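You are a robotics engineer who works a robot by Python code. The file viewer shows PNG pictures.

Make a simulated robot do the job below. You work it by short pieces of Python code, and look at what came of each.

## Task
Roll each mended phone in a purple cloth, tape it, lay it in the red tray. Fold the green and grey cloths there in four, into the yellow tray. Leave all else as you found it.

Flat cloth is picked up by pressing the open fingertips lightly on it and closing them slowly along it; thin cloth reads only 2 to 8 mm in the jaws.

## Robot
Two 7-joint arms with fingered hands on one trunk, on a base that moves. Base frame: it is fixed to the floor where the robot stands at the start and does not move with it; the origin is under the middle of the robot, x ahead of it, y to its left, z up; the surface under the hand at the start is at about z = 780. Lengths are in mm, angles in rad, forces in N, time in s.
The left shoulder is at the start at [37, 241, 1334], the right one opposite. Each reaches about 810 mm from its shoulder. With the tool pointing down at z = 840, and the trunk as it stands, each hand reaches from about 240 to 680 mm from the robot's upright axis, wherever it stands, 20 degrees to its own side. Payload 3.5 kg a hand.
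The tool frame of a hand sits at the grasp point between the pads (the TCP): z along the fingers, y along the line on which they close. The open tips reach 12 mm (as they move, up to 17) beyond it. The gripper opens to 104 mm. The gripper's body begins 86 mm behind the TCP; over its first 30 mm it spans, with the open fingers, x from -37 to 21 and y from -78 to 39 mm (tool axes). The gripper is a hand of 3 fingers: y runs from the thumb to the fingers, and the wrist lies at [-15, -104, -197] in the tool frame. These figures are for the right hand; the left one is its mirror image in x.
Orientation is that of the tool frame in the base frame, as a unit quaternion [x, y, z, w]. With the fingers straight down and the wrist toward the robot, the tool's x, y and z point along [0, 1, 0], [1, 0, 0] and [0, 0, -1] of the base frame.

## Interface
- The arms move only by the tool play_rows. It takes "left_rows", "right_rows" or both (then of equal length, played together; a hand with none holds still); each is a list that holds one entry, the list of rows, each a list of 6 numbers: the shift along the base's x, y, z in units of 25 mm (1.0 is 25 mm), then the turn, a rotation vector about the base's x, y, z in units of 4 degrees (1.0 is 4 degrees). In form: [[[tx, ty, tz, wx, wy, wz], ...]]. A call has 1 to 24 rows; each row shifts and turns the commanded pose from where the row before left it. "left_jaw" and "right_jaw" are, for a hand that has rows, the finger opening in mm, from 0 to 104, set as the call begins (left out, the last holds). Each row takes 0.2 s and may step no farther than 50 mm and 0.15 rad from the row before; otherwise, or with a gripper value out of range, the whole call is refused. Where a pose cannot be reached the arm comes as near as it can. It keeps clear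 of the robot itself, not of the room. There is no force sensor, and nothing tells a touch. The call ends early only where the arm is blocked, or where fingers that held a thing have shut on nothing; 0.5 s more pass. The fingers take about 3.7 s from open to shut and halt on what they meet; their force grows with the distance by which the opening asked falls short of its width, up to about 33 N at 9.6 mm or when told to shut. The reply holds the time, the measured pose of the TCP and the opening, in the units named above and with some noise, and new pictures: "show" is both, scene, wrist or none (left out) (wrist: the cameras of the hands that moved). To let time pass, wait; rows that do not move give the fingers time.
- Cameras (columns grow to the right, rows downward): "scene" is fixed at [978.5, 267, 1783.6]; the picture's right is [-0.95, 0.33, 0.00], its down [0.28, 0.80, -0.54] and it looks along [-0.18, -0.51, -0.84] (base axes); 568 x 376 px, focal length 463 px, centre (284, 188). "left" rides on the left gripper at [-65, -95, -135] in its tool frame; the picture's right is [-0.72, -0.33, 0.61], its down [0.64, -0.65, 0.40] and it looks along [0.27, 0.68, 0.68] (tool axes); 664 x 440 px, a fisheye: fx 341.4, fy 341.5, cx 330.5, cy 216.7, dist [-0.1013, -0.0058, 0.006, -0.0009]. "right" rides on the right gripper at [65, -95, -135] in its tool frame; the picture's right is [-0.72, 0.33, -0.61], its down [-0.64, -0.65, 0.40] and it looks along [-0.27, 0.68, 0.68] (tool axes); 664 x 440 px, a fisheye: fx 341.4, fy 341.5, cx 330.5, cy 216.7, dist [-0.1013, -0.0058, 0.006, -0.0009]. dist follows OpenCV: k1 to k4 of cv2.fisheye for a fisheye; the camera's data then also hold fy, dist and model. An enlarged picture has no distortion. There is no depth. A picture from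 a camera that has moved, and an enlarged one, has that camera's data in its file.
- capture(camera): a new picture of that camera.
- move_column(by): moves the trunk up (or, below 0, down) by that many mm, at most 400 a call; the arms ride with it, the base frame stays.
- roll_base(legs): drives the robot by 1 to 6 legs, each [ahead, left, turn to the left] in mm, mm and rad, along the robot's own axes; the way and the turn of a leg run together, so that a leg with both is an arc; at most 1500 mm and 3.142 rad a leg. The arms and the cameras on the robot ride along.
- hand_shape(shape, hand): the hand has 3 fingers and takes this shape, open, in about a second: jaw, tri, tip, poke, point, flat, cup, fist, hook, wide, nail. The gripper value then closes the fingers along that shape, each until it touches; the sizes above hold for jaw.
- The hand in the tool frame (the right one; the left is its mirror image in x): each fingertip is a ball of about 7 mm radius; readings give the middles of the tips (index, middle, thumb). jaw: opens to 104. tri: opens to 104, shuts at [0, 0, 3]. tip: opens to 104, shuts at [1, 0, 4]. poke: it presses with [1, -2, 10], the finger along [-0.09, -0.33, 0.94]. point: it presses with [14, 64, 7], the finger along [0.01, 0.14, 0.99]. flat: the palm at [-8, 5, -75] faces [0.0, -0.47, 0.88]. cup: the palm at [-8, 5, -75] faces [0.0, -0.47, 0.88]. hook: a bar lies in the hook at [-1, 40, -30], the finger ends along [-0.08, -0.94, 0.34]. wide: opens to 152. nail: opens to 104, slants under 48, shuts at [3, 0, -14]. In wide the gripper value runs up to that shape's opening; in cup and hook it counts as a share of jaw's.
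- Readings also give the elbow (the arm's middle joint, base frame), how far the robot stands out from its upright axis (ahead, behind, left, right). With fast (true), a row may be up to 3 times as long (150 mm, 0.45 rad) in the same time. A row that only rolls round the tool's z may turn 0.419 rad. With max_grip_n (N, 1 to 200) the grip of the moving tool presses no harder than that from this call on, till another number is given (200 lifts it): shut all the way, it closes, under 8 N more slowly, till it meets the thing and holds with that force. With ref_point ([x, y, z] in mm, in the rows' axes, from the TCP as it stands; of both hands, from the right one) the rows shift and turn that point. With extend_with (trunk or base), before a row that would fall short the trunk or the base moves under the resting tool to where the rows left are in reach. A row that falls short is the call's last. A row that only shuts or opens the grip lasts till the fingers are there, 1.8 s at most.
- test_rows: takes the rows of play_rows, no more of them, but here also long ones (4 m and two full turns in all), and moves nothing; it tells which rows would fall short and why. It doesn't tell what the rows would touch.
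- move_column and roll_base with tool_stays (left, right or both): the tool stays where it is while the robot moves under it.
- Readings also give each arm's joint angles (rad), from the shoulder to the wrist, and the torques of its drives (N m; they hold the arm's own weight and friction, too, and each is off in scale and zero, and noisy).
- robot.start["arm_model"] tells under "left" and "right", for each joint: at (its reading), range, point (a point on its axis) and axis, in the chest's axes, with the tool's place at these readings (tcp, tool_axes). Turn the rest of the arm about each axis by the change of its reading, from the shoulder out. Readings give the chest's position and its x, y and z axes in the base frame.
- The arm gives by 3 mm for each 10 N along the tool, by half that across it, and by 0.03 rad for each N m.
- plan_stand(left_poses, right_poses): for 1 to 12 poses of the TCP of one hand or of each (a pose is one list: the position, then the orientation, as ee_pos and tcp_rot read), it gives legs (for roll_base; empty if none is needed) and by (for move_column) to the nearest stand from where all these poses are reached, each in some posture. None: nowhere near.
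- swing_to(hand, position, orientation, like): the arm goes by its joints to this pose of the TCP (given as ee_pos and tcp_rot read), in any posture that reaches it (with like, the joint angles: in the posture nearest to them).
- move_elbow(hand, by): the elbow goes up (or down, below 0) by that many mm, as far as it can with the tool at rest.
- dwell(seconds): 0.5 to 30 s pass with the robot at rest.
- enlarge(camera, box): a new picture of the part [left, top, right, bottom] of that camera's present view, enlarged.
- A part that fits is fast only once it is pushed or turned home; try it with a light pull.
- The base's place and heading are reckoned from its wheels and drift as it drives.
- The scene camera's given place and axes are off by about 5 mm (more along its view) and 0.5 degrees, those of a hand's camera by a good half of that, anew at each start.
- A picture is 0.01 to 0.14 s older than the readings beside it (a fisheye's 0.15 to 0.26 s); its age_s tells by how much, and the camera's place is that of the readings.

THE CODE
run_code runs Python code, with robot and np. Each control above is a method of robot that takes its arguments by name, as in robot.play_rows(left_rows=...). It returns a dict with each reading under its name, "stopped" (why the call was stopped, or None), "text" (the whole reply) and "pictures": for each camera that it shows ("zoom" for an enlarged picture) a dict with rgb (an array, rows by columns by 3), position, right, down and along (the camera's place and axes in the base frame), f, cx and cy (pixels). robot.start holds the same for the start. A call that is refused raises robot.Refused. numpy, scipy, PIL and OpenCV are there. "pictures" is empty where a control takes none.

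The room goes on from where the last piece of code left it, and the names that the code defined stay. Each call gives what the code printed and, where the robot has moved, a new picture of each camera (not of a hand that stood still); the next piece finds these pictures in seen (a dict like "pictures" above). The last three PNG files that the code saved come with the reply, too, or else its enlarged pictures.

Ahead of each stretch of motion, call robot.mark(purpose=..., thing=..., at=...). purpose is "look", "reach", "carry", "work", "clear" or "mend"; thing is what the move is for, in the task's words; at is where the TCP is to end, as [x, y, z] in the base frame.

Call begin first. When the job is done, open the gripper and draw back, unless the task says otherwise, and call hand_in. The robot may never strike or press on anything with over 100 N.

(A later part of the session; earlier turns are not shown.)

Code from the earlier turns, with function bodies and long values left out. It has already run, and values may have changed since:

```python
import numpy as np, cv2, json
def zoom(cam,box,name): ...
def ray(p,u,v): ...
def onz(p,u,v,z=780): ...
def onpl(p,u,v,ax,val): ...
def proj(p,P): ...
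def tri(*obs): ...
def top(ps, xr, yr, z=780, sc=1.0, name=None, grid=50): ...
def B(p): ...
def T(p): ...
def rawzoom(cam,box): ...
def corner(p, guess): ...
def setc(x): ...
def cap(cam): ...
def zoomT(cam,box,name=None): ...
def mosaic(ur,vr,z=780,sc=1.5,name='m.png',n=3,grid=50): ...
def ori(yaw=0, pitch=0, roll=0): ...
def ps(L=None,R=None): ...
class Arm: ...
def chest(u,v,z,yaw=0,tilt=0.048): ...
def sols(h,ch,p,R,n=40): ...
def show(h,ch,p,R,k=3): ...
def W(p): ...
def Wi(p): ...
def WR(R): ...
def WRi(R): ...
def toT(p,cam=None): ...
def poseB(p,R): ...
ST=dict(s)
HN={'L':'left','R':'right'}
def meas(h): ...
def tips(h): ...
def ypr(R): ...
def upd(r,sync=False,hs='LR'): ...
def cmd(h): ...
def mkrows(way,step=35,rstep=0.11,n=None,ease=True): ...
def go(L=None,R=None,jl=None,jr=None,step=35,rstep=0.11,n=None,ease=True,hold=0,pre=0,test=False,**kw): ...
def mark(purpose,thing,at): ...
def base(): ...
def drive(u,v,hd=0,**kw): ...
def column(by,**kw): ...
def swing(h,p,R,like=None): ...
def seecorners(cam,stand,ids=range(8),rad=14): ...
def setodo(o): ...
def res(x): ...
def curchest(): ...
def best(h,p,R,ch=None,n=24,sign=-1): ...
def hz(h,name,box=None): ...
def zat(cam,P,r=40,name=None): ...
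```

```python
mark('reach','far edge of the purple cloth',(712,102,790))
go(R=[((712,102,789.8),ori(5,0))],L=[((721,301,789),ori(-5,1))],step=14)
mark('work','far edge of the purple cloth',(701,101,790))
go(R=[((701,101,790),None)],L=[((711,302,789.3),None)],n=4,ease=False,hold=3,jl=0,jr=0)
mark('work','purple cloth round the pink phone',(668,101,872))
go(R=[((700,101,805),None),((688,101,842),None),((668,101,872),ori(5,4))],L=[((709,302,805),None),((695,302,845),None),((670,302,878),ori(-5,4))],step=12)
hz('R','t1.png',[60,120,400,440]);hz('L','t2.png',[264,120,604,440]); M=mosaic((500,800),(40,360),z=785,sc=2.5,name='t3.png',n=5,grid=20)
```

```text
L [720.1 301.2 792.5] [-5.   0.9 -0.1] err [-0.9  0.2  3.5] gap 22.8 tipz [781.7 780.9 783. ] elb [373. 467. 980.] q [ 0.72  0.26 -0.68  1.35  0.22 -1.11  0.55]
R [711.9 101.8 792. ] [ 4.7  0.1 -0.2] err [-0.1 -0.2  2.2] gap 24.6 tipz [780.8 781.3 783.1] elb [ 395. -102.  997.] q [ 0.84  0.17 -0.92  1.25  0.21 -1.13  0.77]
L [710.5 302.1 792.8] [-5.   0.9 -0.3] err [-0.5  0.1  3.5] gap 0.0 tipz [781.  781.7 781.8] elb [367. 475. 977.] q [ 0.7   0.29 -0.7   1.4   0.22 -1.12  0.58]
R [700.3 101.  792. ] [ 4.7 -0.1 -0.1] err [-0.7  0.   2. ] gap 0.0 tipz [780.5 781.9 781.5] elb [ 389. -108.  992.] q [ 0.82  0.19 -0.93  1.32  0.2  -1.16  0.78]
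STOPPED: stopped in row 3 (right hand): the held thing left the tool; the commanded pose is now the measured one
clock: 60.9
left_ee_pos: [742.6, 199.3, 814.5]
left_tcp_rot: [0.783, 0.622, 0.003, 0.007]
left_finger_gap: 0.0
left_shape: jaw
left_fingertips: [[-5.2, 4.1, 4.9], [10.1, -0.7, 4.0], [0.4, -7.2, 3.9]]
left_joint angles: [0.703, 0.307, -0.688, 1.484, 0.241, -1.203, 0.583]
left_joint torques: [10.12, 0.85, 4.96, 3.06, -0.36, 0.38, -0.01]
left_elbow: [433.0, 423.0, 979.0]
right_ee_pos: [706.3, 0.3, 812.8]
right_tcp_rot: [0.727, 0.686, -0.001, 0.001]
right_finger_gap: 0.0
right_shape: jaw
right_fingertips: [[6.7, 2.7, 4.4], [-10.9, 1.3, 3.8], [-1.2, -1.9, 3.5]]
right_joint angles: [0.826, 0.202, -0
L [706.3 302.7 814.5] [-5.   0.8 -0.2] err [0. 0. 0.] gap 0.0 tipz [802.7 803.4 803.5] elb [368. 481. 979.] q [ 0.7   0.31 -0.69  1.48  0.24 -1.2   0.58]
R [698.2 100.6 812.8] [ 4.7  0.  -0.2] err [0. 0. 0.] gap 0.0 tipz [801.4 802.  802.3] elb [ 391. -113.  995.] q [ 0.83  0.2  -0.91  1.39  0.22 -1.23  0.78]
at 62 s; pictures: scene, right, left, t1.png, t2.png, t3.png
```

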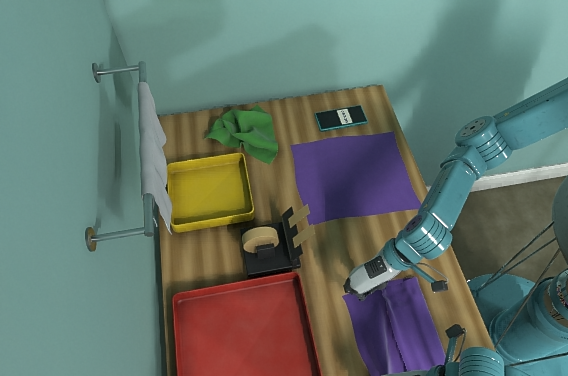

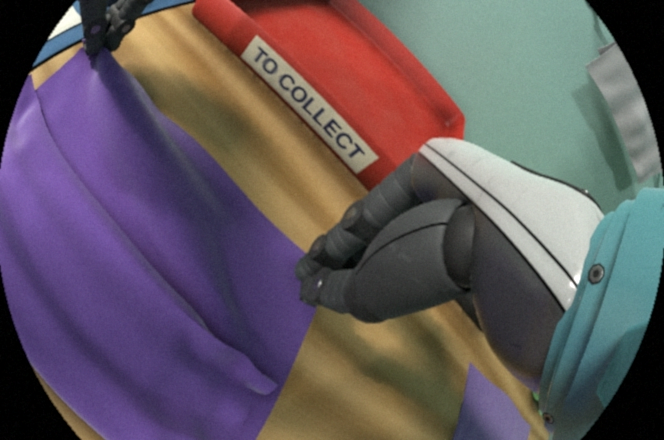

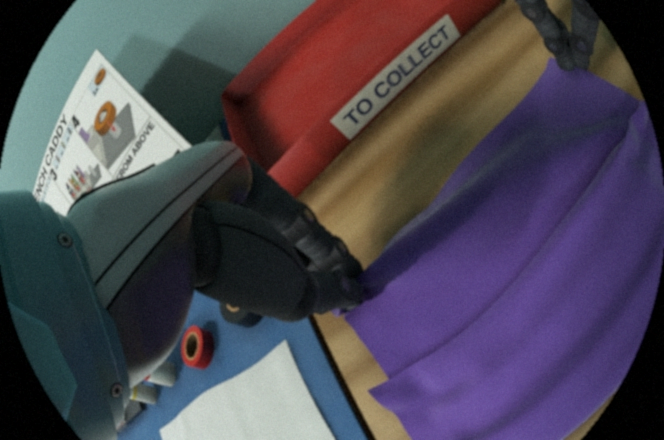

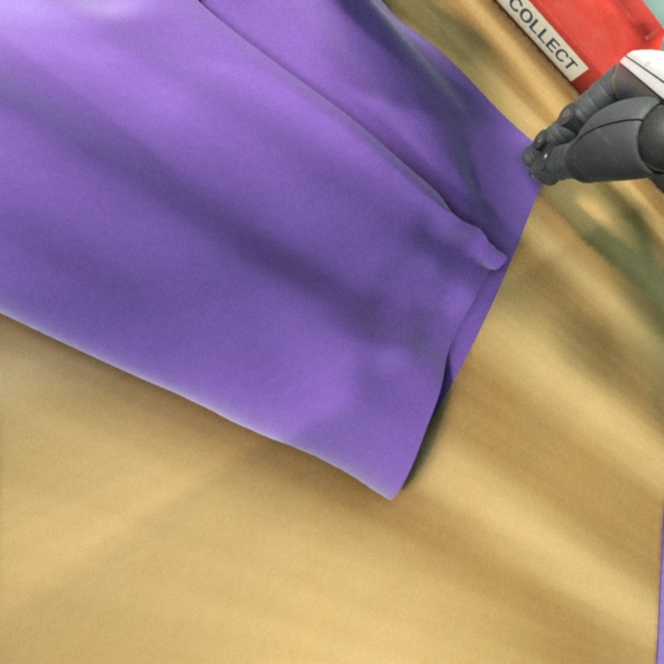

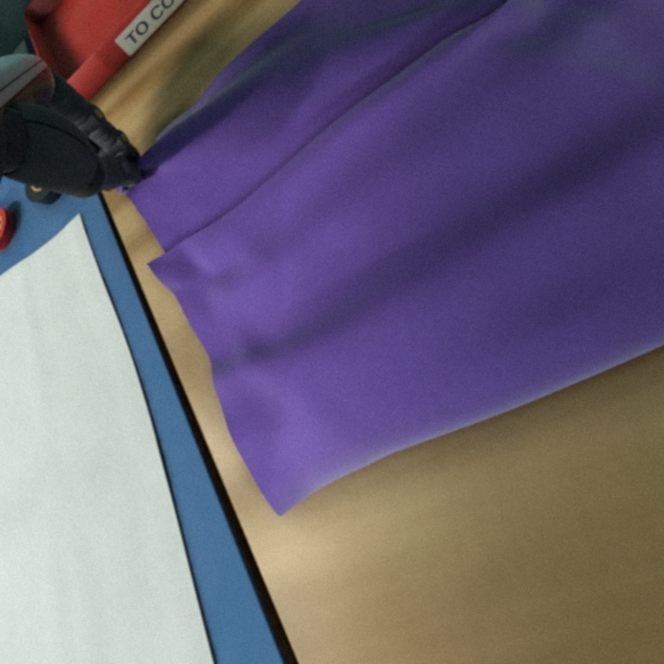

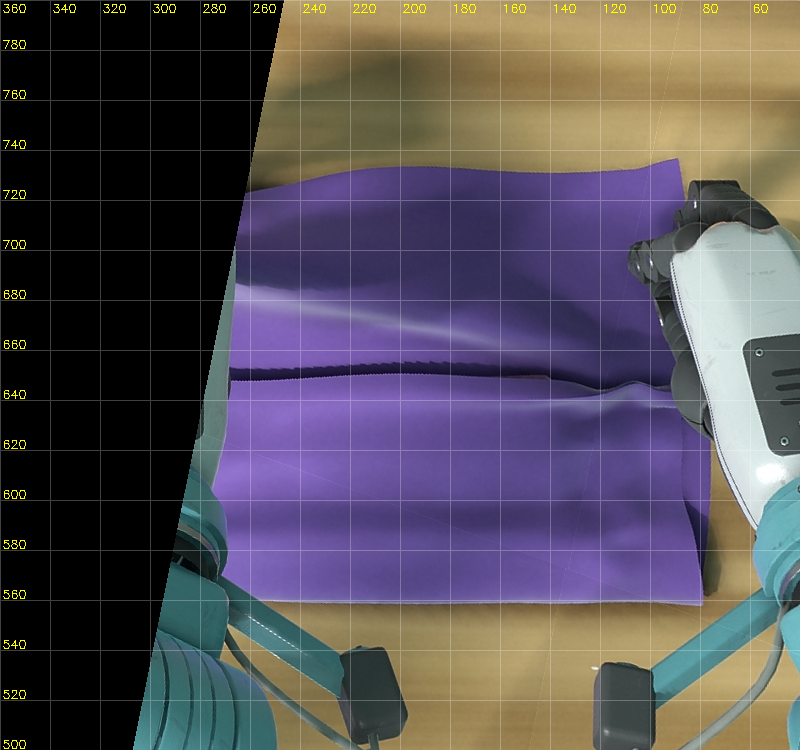

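```python
def level(h,yaw,dz=0.0):
    f=np.array(ST[HN[h]+'_fingertips']); zf=max(f[0,2],f[1,2])*0.5+(f[0,2]+f[1,2])*0.25; d=(f[0,1]+f[1,1])/2-f[2,1]
    return ori(yaw,float(np.degrees(np.arctan2(zf-f[2,2]+dz,d))))
mark('mend','far edge of the purple cloth',(705,112,790))
go(R=[((705,112,803),ori(5,1))],jr=29,hold=4)
go(R=[((705,112,789.3),level('R',5))],step=10); print(tips('R'))
mark('mend','far edge of the purple cloth',(695,111,790))
go(R=[((695,111,789.5),None)],n=5,ease=False,hold=3,jr=0); print(ST['right_fingertips'])
hz('R','t1.png');hz('L','t2.png');
```

```text
R [704.9 112.1 803.1] [5.3 1.1 0.1] err [-0.1  0.1  0.1] gap 29.7 tipz [792.1 793.1 792.6] elb [ 392. -102.  994.] q [ 0.83  0.17 -0.92  1.32  0.19 -1.17  0.78]
R [705.3 112.1 792.3] [5.3 1.1 0.1] err [0.3 0.1 3. ] gap 30.6 tipz [782.  782.3 782.3] elb [391. -99. 992.] q [ 0.82  0.16 -0.93  1.28  0.18 -1.14  0.78]
[[725.9945 119.7865 789.    ]
 [727.5317 103.1569 789.269 ]
 [682.9254 108.6598 789.2815]]
R [695.2 112.7 792.8] [5.3 1.1 0.2] err [0.2 1.7 3.3] gap 0.0 tipz [781.5 782.2 782.3] elb [ 385. -105.  987.] q [ 0.8   0.18 -0.93  1.34  0.17 -1.16  0.8 ]
[[4.5, 1.4, 4.3], [-10.4, 0.4, 3.6], [-0.6, -9.7, 3.3]]
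at 66 s; pictures: scene, right, t1.png, t2.png
```

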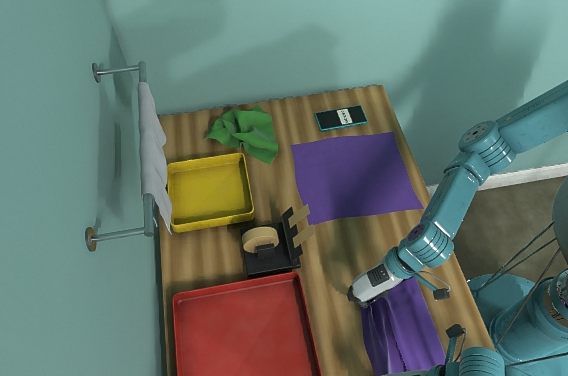

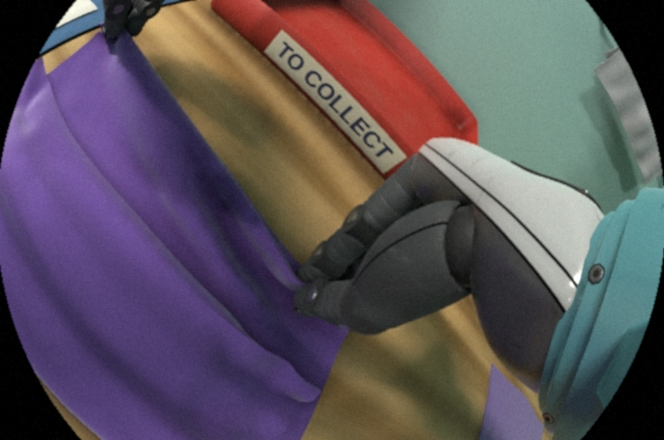

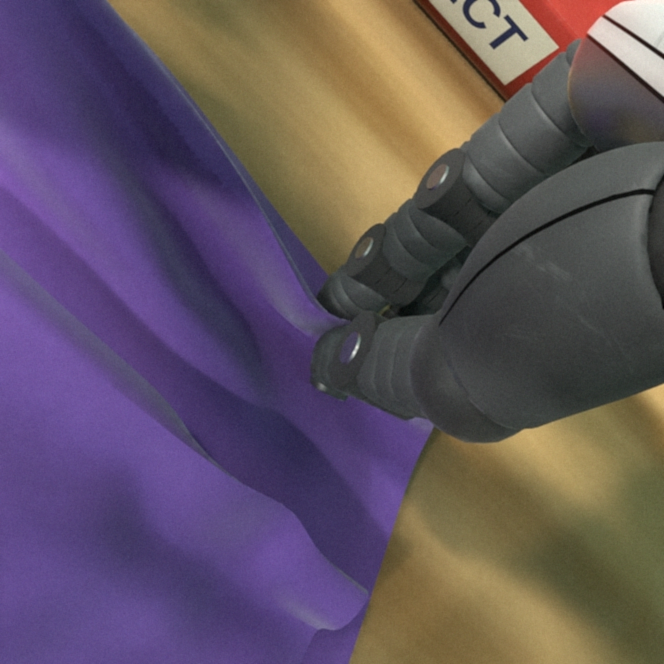

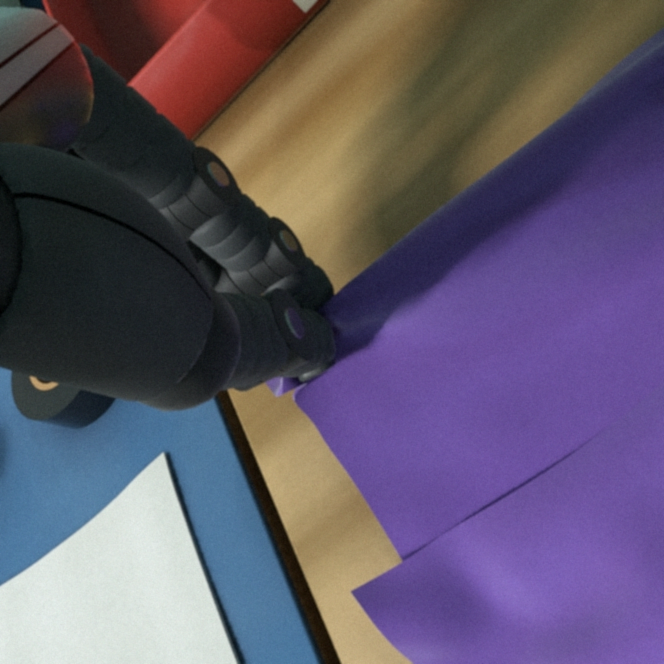

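```python
mark('work','purple cloth round the pink phone',(660,113,866))
go(R=[((692,113,806),None),((680,113,838),None),((660,113,866),ori(5,4))],L=[((704,302,824),None),((690,302,856),None),((664,302,884),ori(-5,4))],step=12)
hz('R','t1.png',[60,120,400,440]);hz('L','t2.png',[264,120,604,440]); M=mosaic((500,800),(40,360),z=785,sc=2.5,name='t3.png',n=5,grid=20)
```

```text
L [663.4 302.4 884. ] [-5.   4.   0.2] err [-0.6  0.4  0. ] gap 0.0 tipz [872.4 873.  872.5] elb [353. 504. 976.] q [ 0.65  0.38 -0.66  1.86  0.22 -1.44  0.64]
R [659.9 112.8 866. ] [ 4.9  4.  -0.1] err [-0.1 -0.2  0. ] gap 0.0 tipz [856.1 855.1 855.7] elb [ 380. -129.  988.] q [ 0.78  0.26 -0.92  1.71  0.15 -1.43  0.85]
at 69 s; pictures: scene, right, left, t1.png, t2.png, t3.png
```

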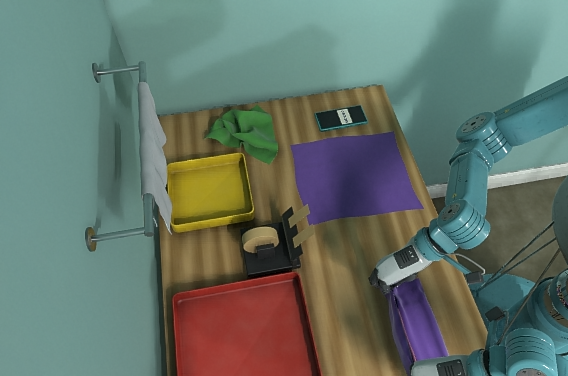

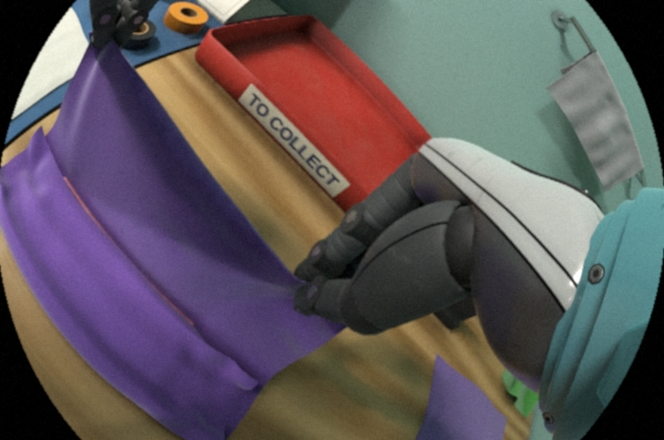

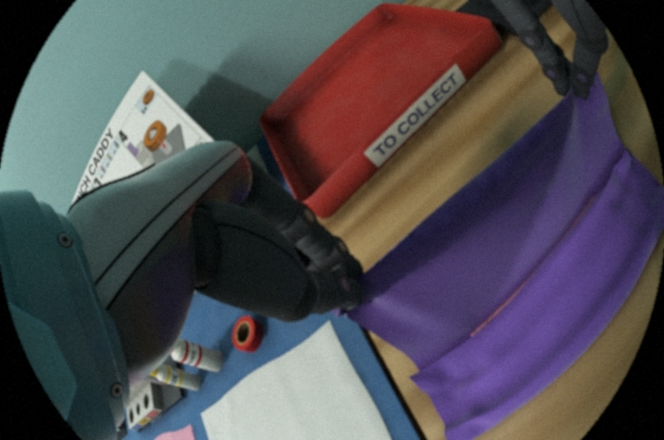

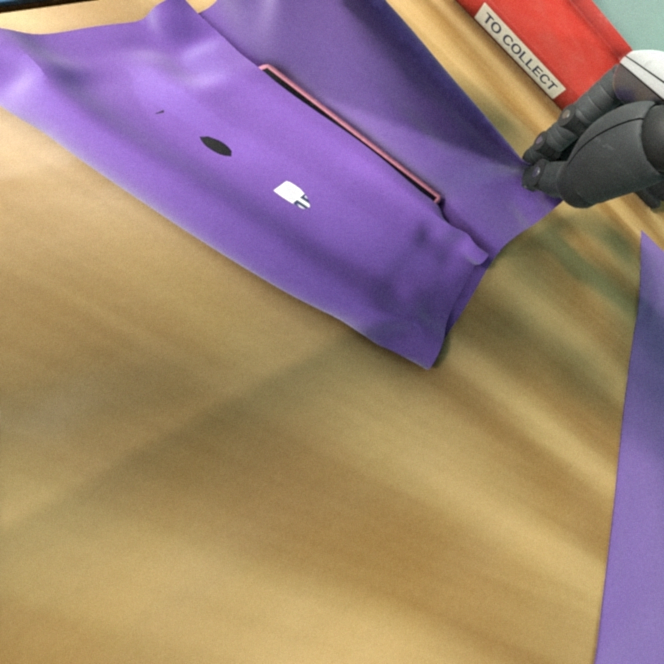

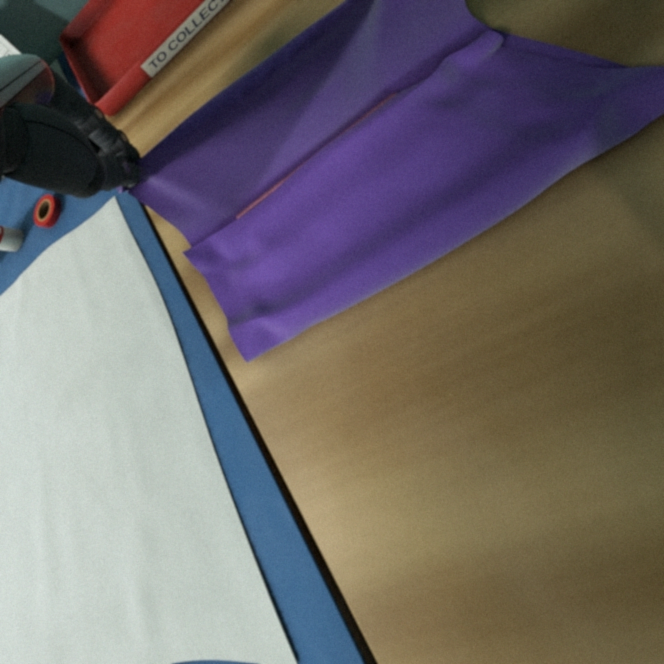

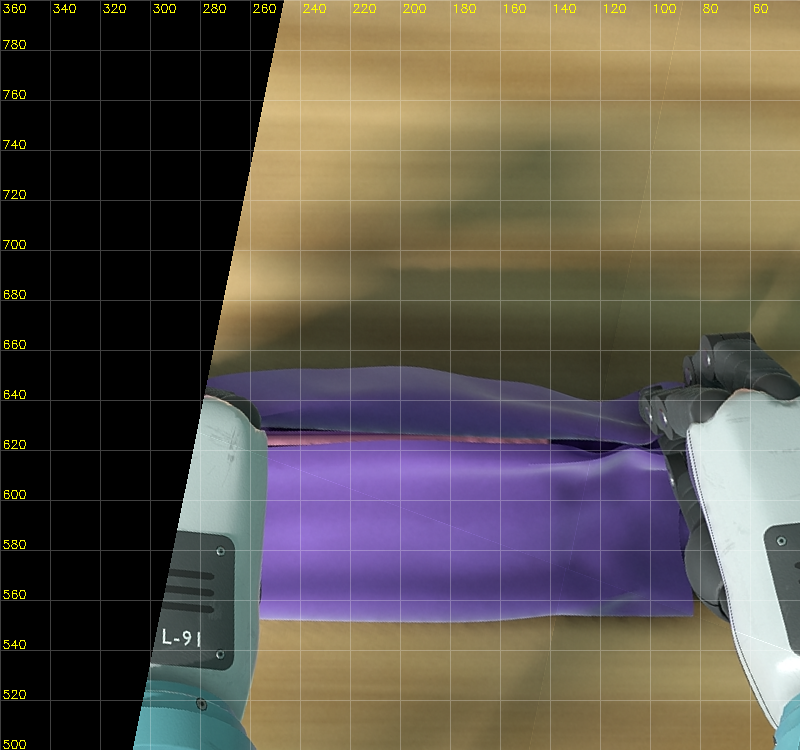

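```python
zoomT('left',[500,30,640,170],'t1.png');zoomT('right',[40,0,180,140],'t2.png');zoomT('scene',[360,255,450,376],'t3.png');
```

```text
at 69 s; pictures: t1.png, t2.png, t3.png
```

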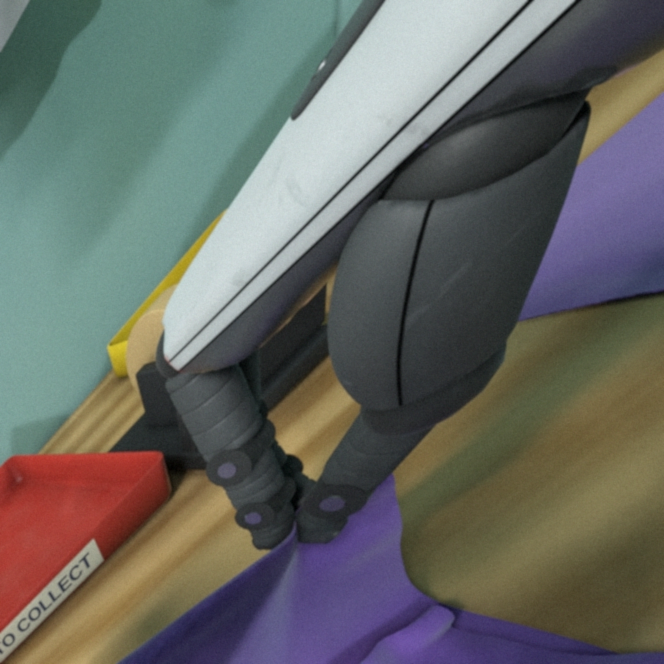

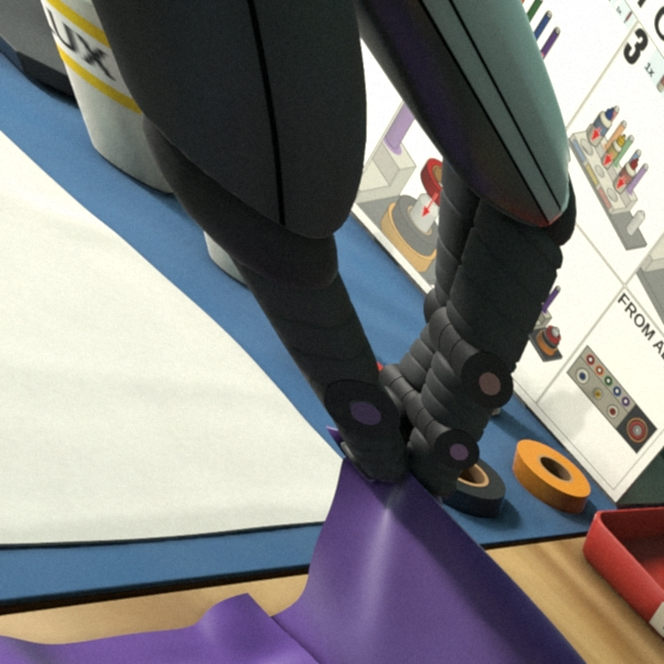

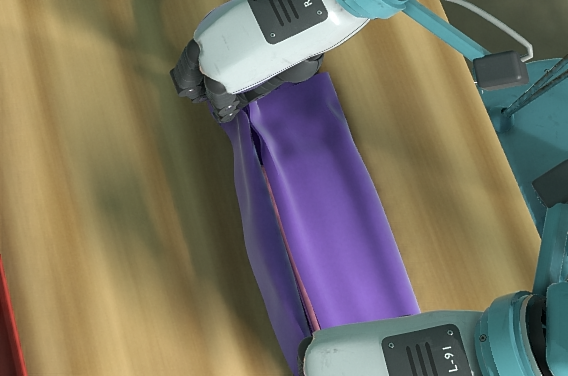

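```python
mark('work','purple cloth round the pink phone',(545,113,799))
go(R=[((648,113,878),ori(5,6)),((618,113,874),ori(5,10)),((575,113,848),ori(5,12)),((549,113,815),ori(5,8)),((543,113,800),ori(5,2))],
   L=[((651,302,896),ori(-5,6)),((616,302,891),ori(-5,10)),((563,302,858),ori(-5,12)),((533,302,818),ori(-5,8)),((526,302,800),ori(-5,2))],step=14)
hz('R','t1.png',[100,20,440,400]);hz('L','t2.png',[224,20,564,400]); M=mosaic((460,700),(40,360),z=785,sc=2.5,name='t3.png',n=5,grid=20)
```

```text
L [526.  302.  800.2] [-4.9  2.  -0.1] err [-0.  -0.   0.2] gap 0.0 tipz [788.5 789.2 788.9] elb [242. 539. 944.] q [ 0.24  0.51 -0.75  2.15 -0.03 -1.38  0.82]
R [542.9 113.2 800.5] [5.1 1.9 0.2] err [-0.1  0.2  0.5] gap 0.0 tipz [790.6 789.5 790.5] elb [ 305. -156.  947.] q [ 0.51  0.36 -1.04  1.97 -0.05 -1.46  1.  ]
at 72 s; pictures: scene, right, left, t1.png, t2.png, t3.png
```

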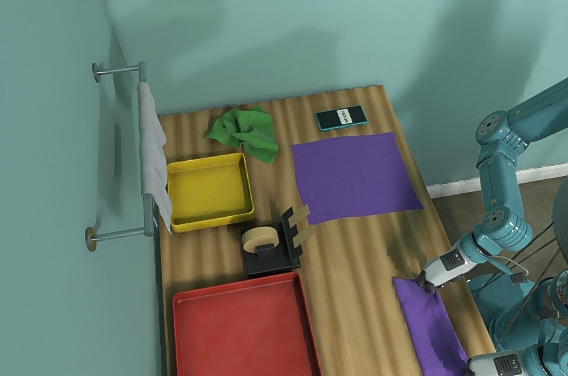

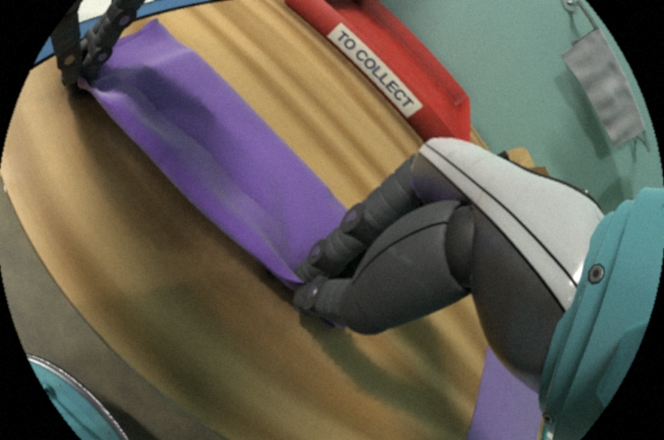

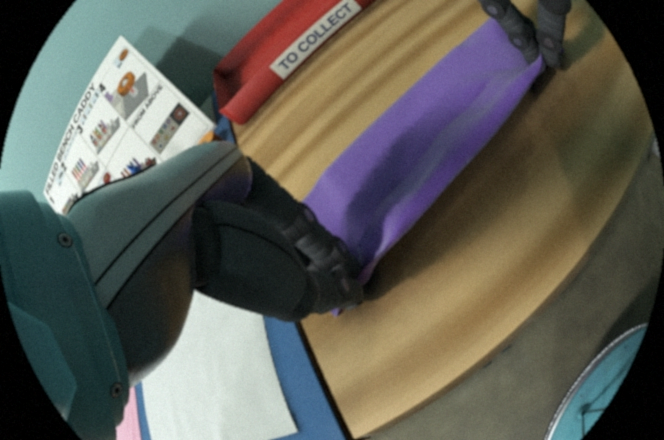

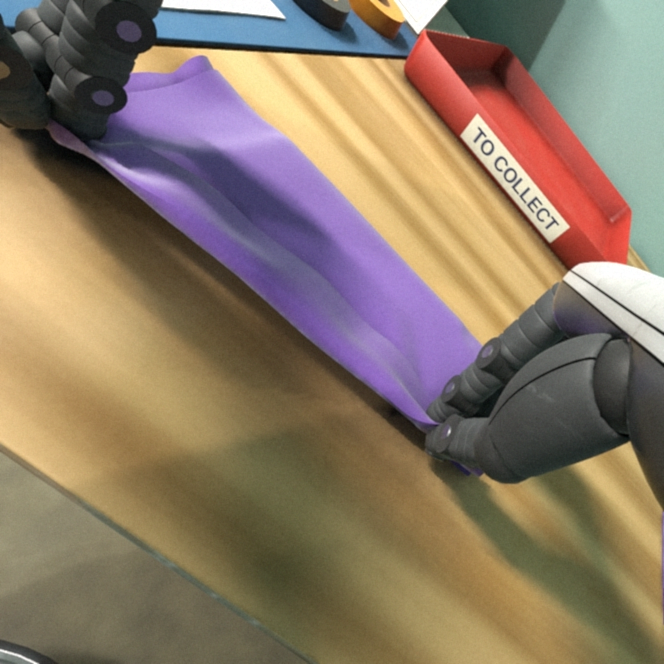

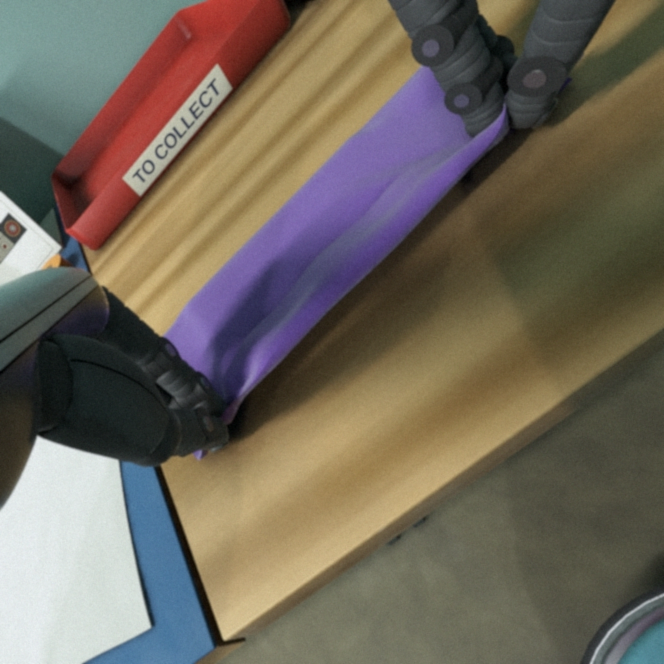

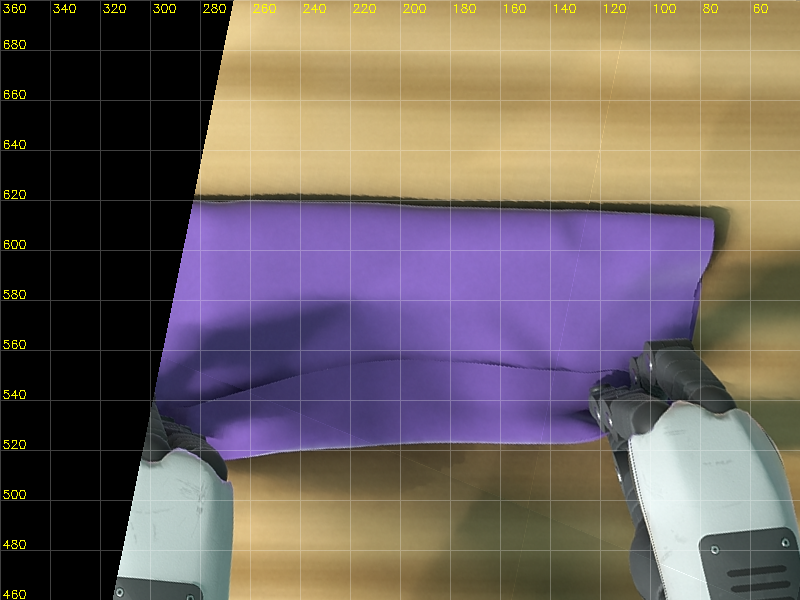

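```python
mark('work','hem of the purple cloth',(484,113,797))
go(R=[((532,113,798),ori(5,-8))],L=[((516,302,797),ori(-5,-8))],n=4,ease=False,jl=22,jr=22)
kw=dict(R=[((510,113,797),None),((482,113,797),None),((474,113,815),None)],L=[((497,302,796.6),None),((474,302,796.6),None),((468,302,815),None)],step=10)
if go(test=True,**kw): go(**kw)
hz('R','t1.png',[100,20,440,400]);hz('L','t2.png',[224,20,564,400]); M=mosaic((460,700),(40,360),z=785,sc=2.5,name='t3.png',n=5,grid=20)
```

```text
L [515.9 302.1 797.5] [-5.  -7.9 -0.2] err [-0.1  0.1  0.5] gap 23.4 tipz [783.7 783.6 790.1] elb [264. 533. 946.] q [ 0.32  0.49 -0.74  2.11  0.15 -1.52  0.78]
R [531.9 113.4 798.6] [ 5.1 -8.   0.2] err [-0.1  0.4  0.6] gap 23.4 tipz [785.1 784.5 791.7] elb [ 318. -144.  950.] q [ 0.55  0.32 -0.99  1.93  0.13 -1.58  0.94]
9 rows: every row is in reach
L [467.3 302.3 814.7] [-5.  -7.8 -0.2] err [-0.7  0.3 -0.3] gap 23.1 tipz [801.  800.8 807.3] elb [236. 543. 945.] q [ 0.22  0.53 -0.76  2.3   0.09 -1.62  0.83]
R [473.8 113.  815. ] [ 5.1 -8.   0.3] err [-0.2  0.   0. ] gap 23.4 tipz [801.5 801.  808. ] elb [ 294. -155.  942.] q [ 0.46  0.35 -1.04  2.14  0.06 -1.71  1.  ]
at 76 s; pictures: scene, right, left, t1.png, t2.png, t3.png
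```

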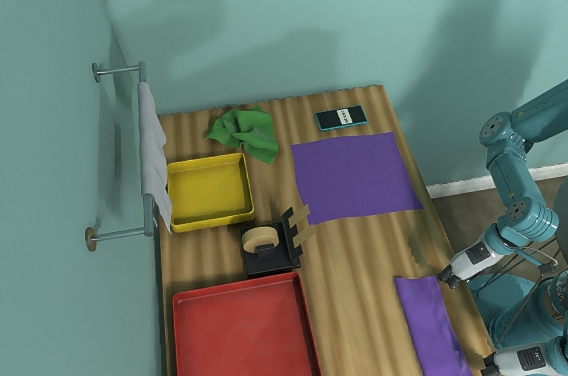

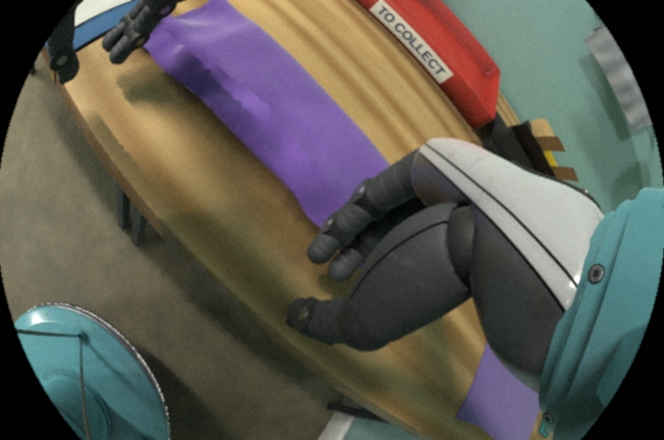

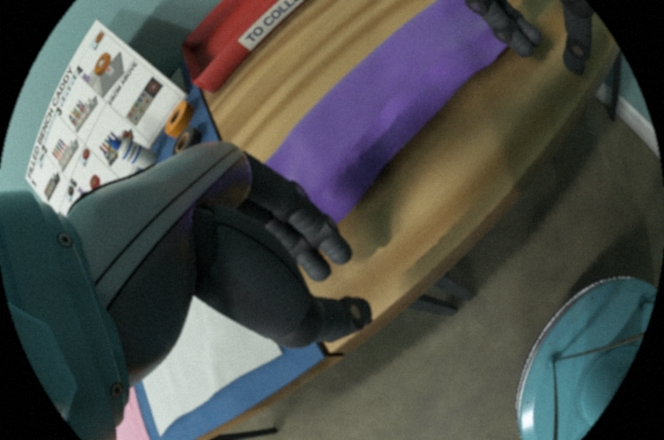

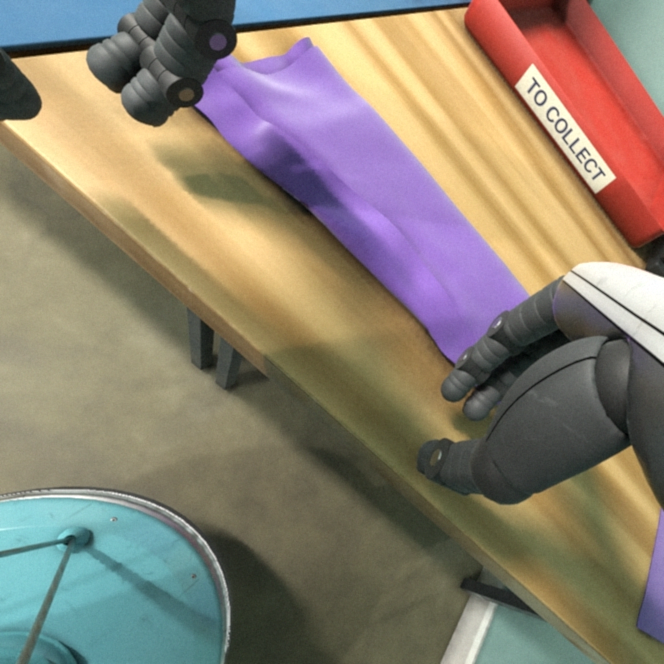

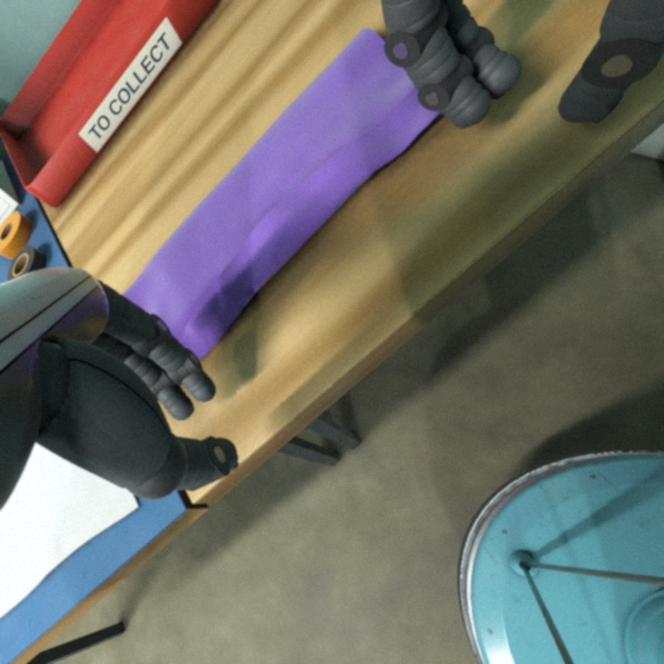

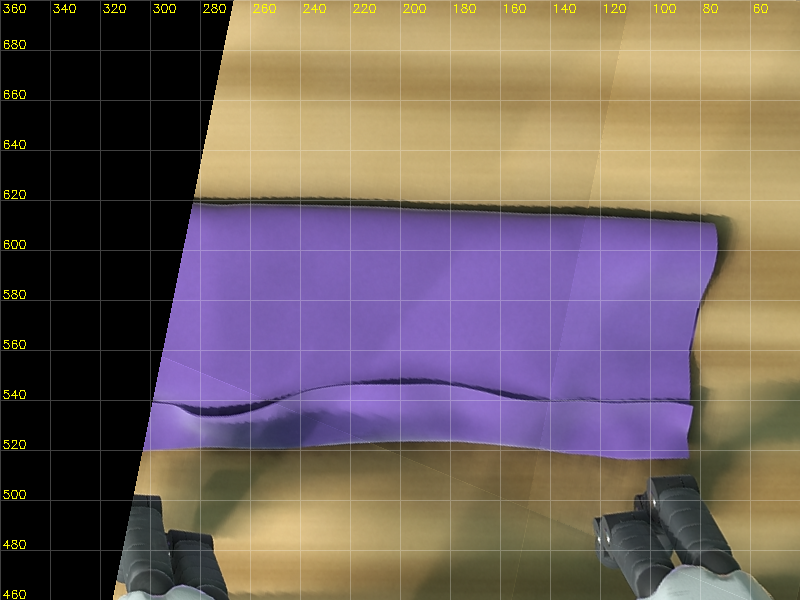

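```python
mark('reach','ends of the purple roll',(558,88,815))
kw=dict(R=[((510,100,835),ori(45,0)),((557,88,818),ori(90,4))],L=[((508,315,835),ori(-45,0)),((558,322,818),ori(-90,4))],step=25,rstep=0.13)
if go(test=True,**kw): go(jl=29,jr=29,**kw)
top([cap('left')],(490,650),(240,380),z=783,sc=4,name='t1.png',grid=20);top([cap('right')],(490,650),(40,180),z=783,sc=4,name='t2.png',grid=20)
hz('L','t3.png');
```

```text
14 rows: every row is in reach
L [557.5 321.9 817.7] [-90.1   4.   -0.2] err [-0.5 -0.1 -0.3] gap 28.8 tipz [808.7 808.5 806.3] elb [ 340.  592. 1025.] q [ 0.72  0.73 -0.85  1.64  1.51 -1.16 -1.04]
R [557.1  88.5 818.2] [90.3  4.  -0.2] err [0.1 0.5 0.2] gap 28.2 tipz [809.  809.  806.1] elb [ 374. -226. 1034.] q [ 0.9   0.61 -1.12  1.62  1.47 -1.02 -0.87]
at 79 s; pictures: scene, right, left, t1.png, t2.png, t3.png
```

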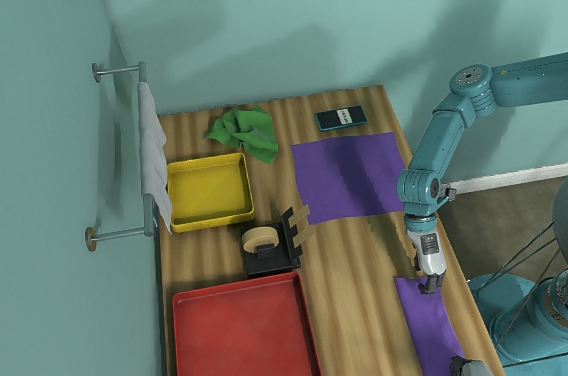

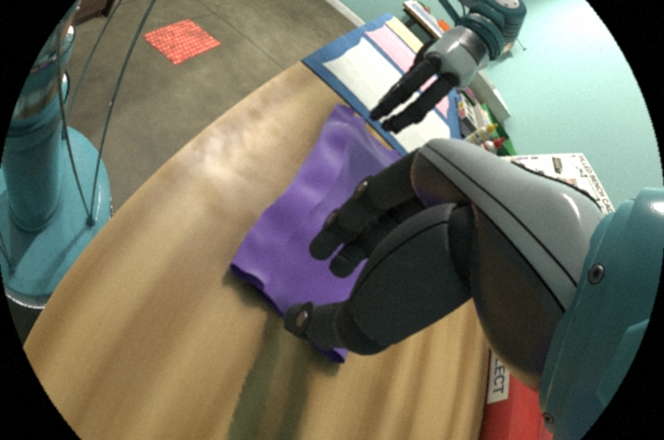

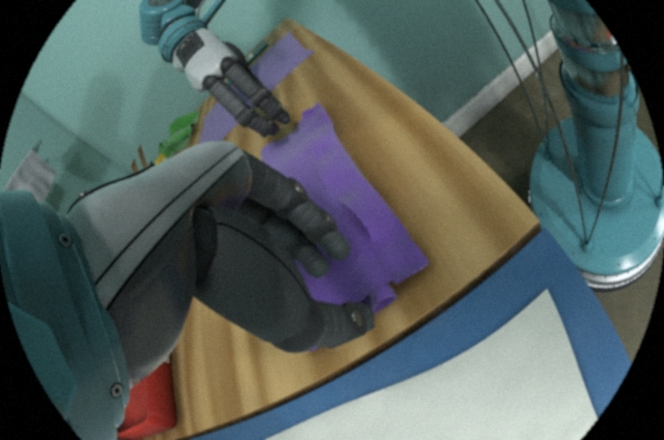

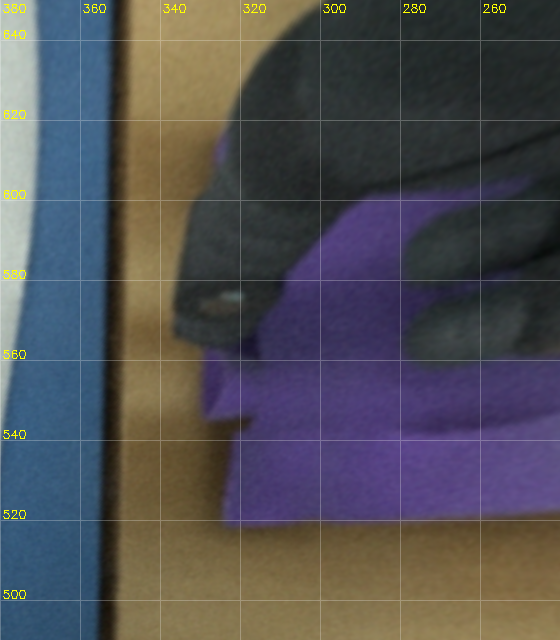

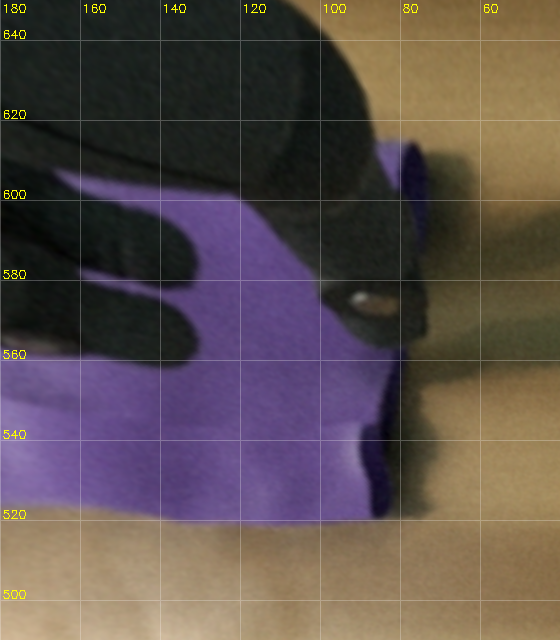

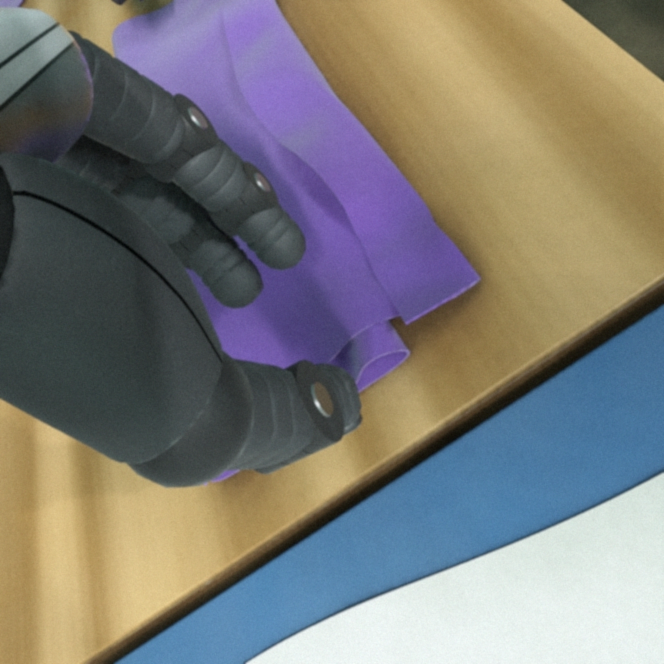

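```python
mark('reach','ends of the purple roll',(558,91,790))
go(R=[((558,91,790.6),level('R',90,2.3))],L=[((558,317,790.6),level('L',-90,2.3))],step=12); print(tips('R'),tips('L'))
mark('work','ends of the purple roll',(558,104,790))
go(R=[((558,104,790),None)],L=[((558,304,790),None)],n=5,ease=False,hold=3,jl=0,jr=0); print(ST['right_fingertips'],ST['left_fingertips'])
hz('R','t1.png');hz('L','t2.png');zoomT('scene',[380,255,490,376],'t3.png');
```

```text
L [557.2 317.6 793.7] [-89.9   3.9   0. ] err [-0.8  0.6  3.1] gap 29.4 tipz [784.6 784.5 782.3] elb [ 338.  584. 1016.] q [ 0.69  0.7  -0.86  1.58  1.48 -1.13 -1.09]
R [558.2  91.1 793.3] [90.   3.  -0.1] err [0.2 0.1 2.7] gap 28.5 tipz [783.8 783.7 781.6] elb [ 374. -215. 1025.] q [ 0.88  0.57 -1.14  1.55  1.44 -1.   -0.91]
[[553.2413 111.9805 790.7755]
 [568.6414 112.0905 790.717 ]
 [557.8601  68.8358 788.6274]] [[551.3532 295.5017 791.5951]
 [567.9518 296.1333 791.4662]
 [556.5473 340.2648 789.3471]]
L [557.5 304.2 793.6] [-89.9   3.9   0. ] err [-0.5  0.2  3.6] gap 0.0 tipz [783.2 782.6 782.5] elb [ 342.  577. 1012.] q [ 0.7   0.67 -0.88  1.58  1.46 -1.12 -1.05]
R [559.2 104.2 793.6] [90.1  3.  -0.3] err [1.2 0.2 3.6] gap 0.0 tipz [783.5 781.5 782.6] elb [ 379. -206. 1023.] q [ 0.88  0.54 -1.15  1.54  1.42 -0.99 -0.88]
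[[5.9, 0.0, 3.1], [-9.9, 0.8, 5.2], [-0.1, -6.7, 3.7]] [[-4.5, 4.0, 3.7], [9.7, -0.3, 4.0], [0.2, -7.1, 3.6]]
at 83 s; pictures: scene, right, left, t1.png, t2.png, t3.png
```

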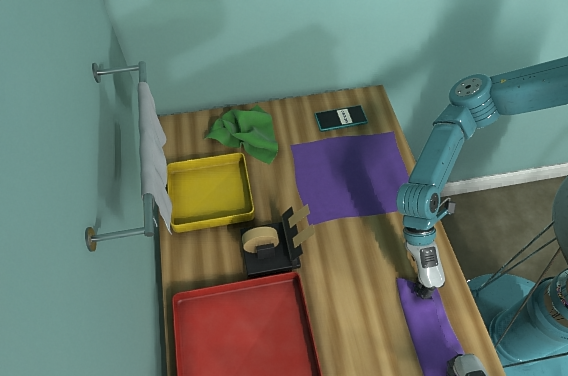

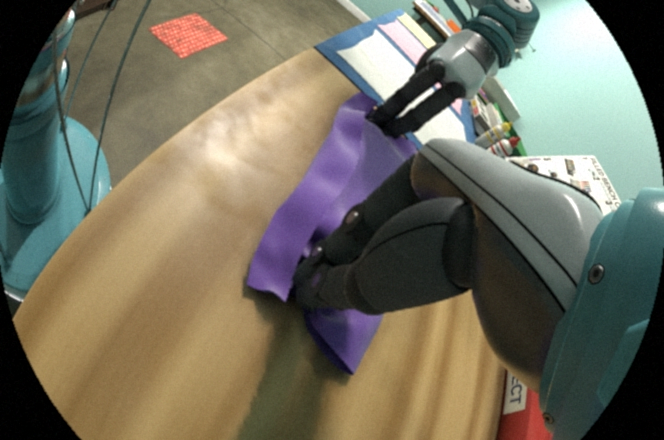

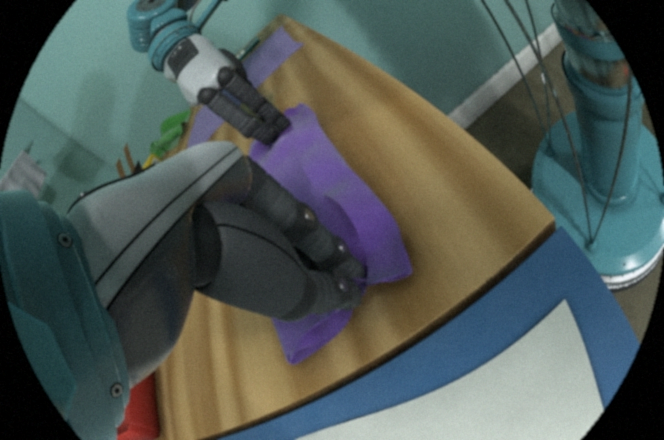

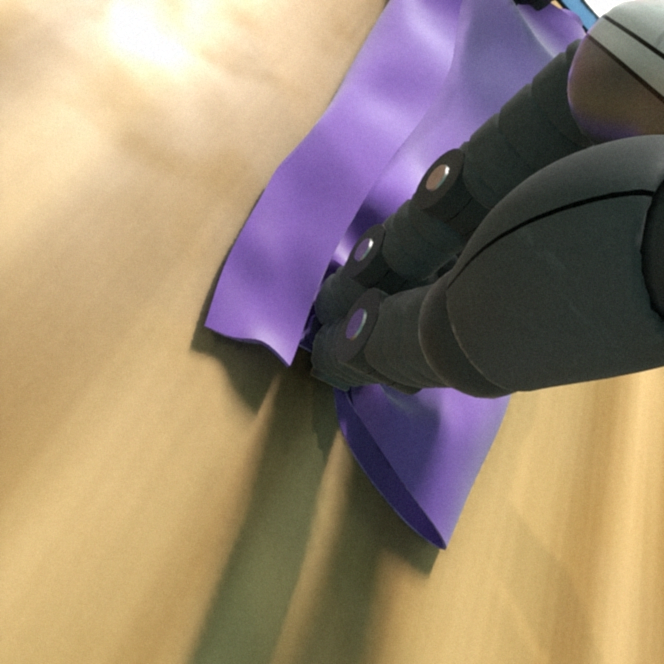

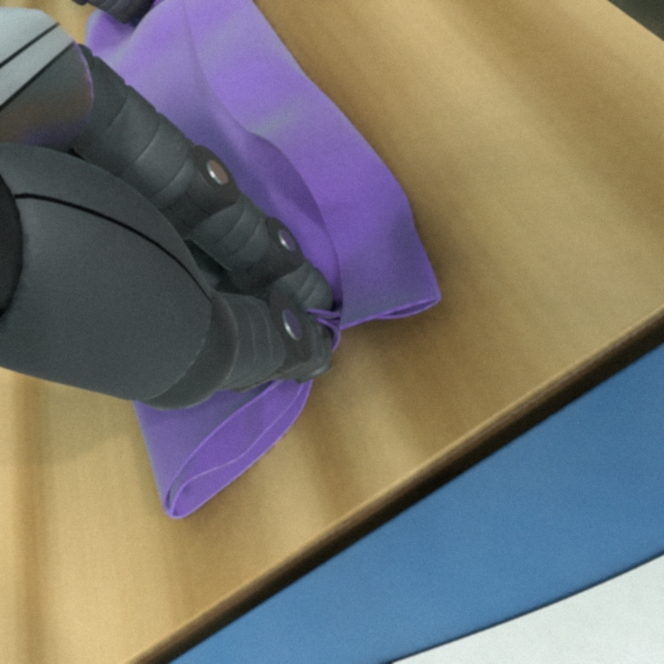

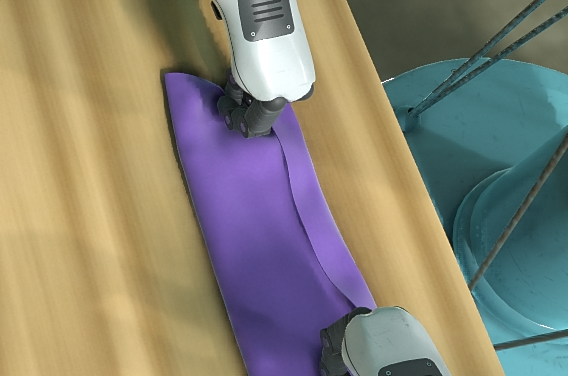

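```python
mark('work','pink phone in the purple cloth',(568,103,836))
go(R=[((559,104,810),ori(90,2,2)),((568,104,836),ori(90,0,8))],L=[((559,304,810),ori(-90,2,-2)),((568,304,836),ori(-90,0,-8))],step=8)
hz('R','t1.png',[180,60,440,400]);hz('L','t2.png',[224,60,484,400]);zoomT('scene',[380,255,490,376],'t3.png');
```

```text
L [567.3 304.4 836.4] [-90.  -0.  -8.] err [-0.7  0.4  0.4] gap 0.0 tipz [826.5 824.8 825.8] elb [ 376.  563. 1032.] q [ 0.86  0.61 -0.89  1.52  1.51 -1.33 -0.92]
R [568.6 104.2 837.1] [89.9 -0.3  8. ] err [0.6 0.2 1.1] gap 0.0 tipz [827.9 824.5 826.5] elb [ 407. -190. 1045.] q [ 1.01  0.48 -1.13  1.46  1.52 -1.2  -0.79]
at 85 s; pictures: scene, right, left, t1.png, t2.png, t3.png
```

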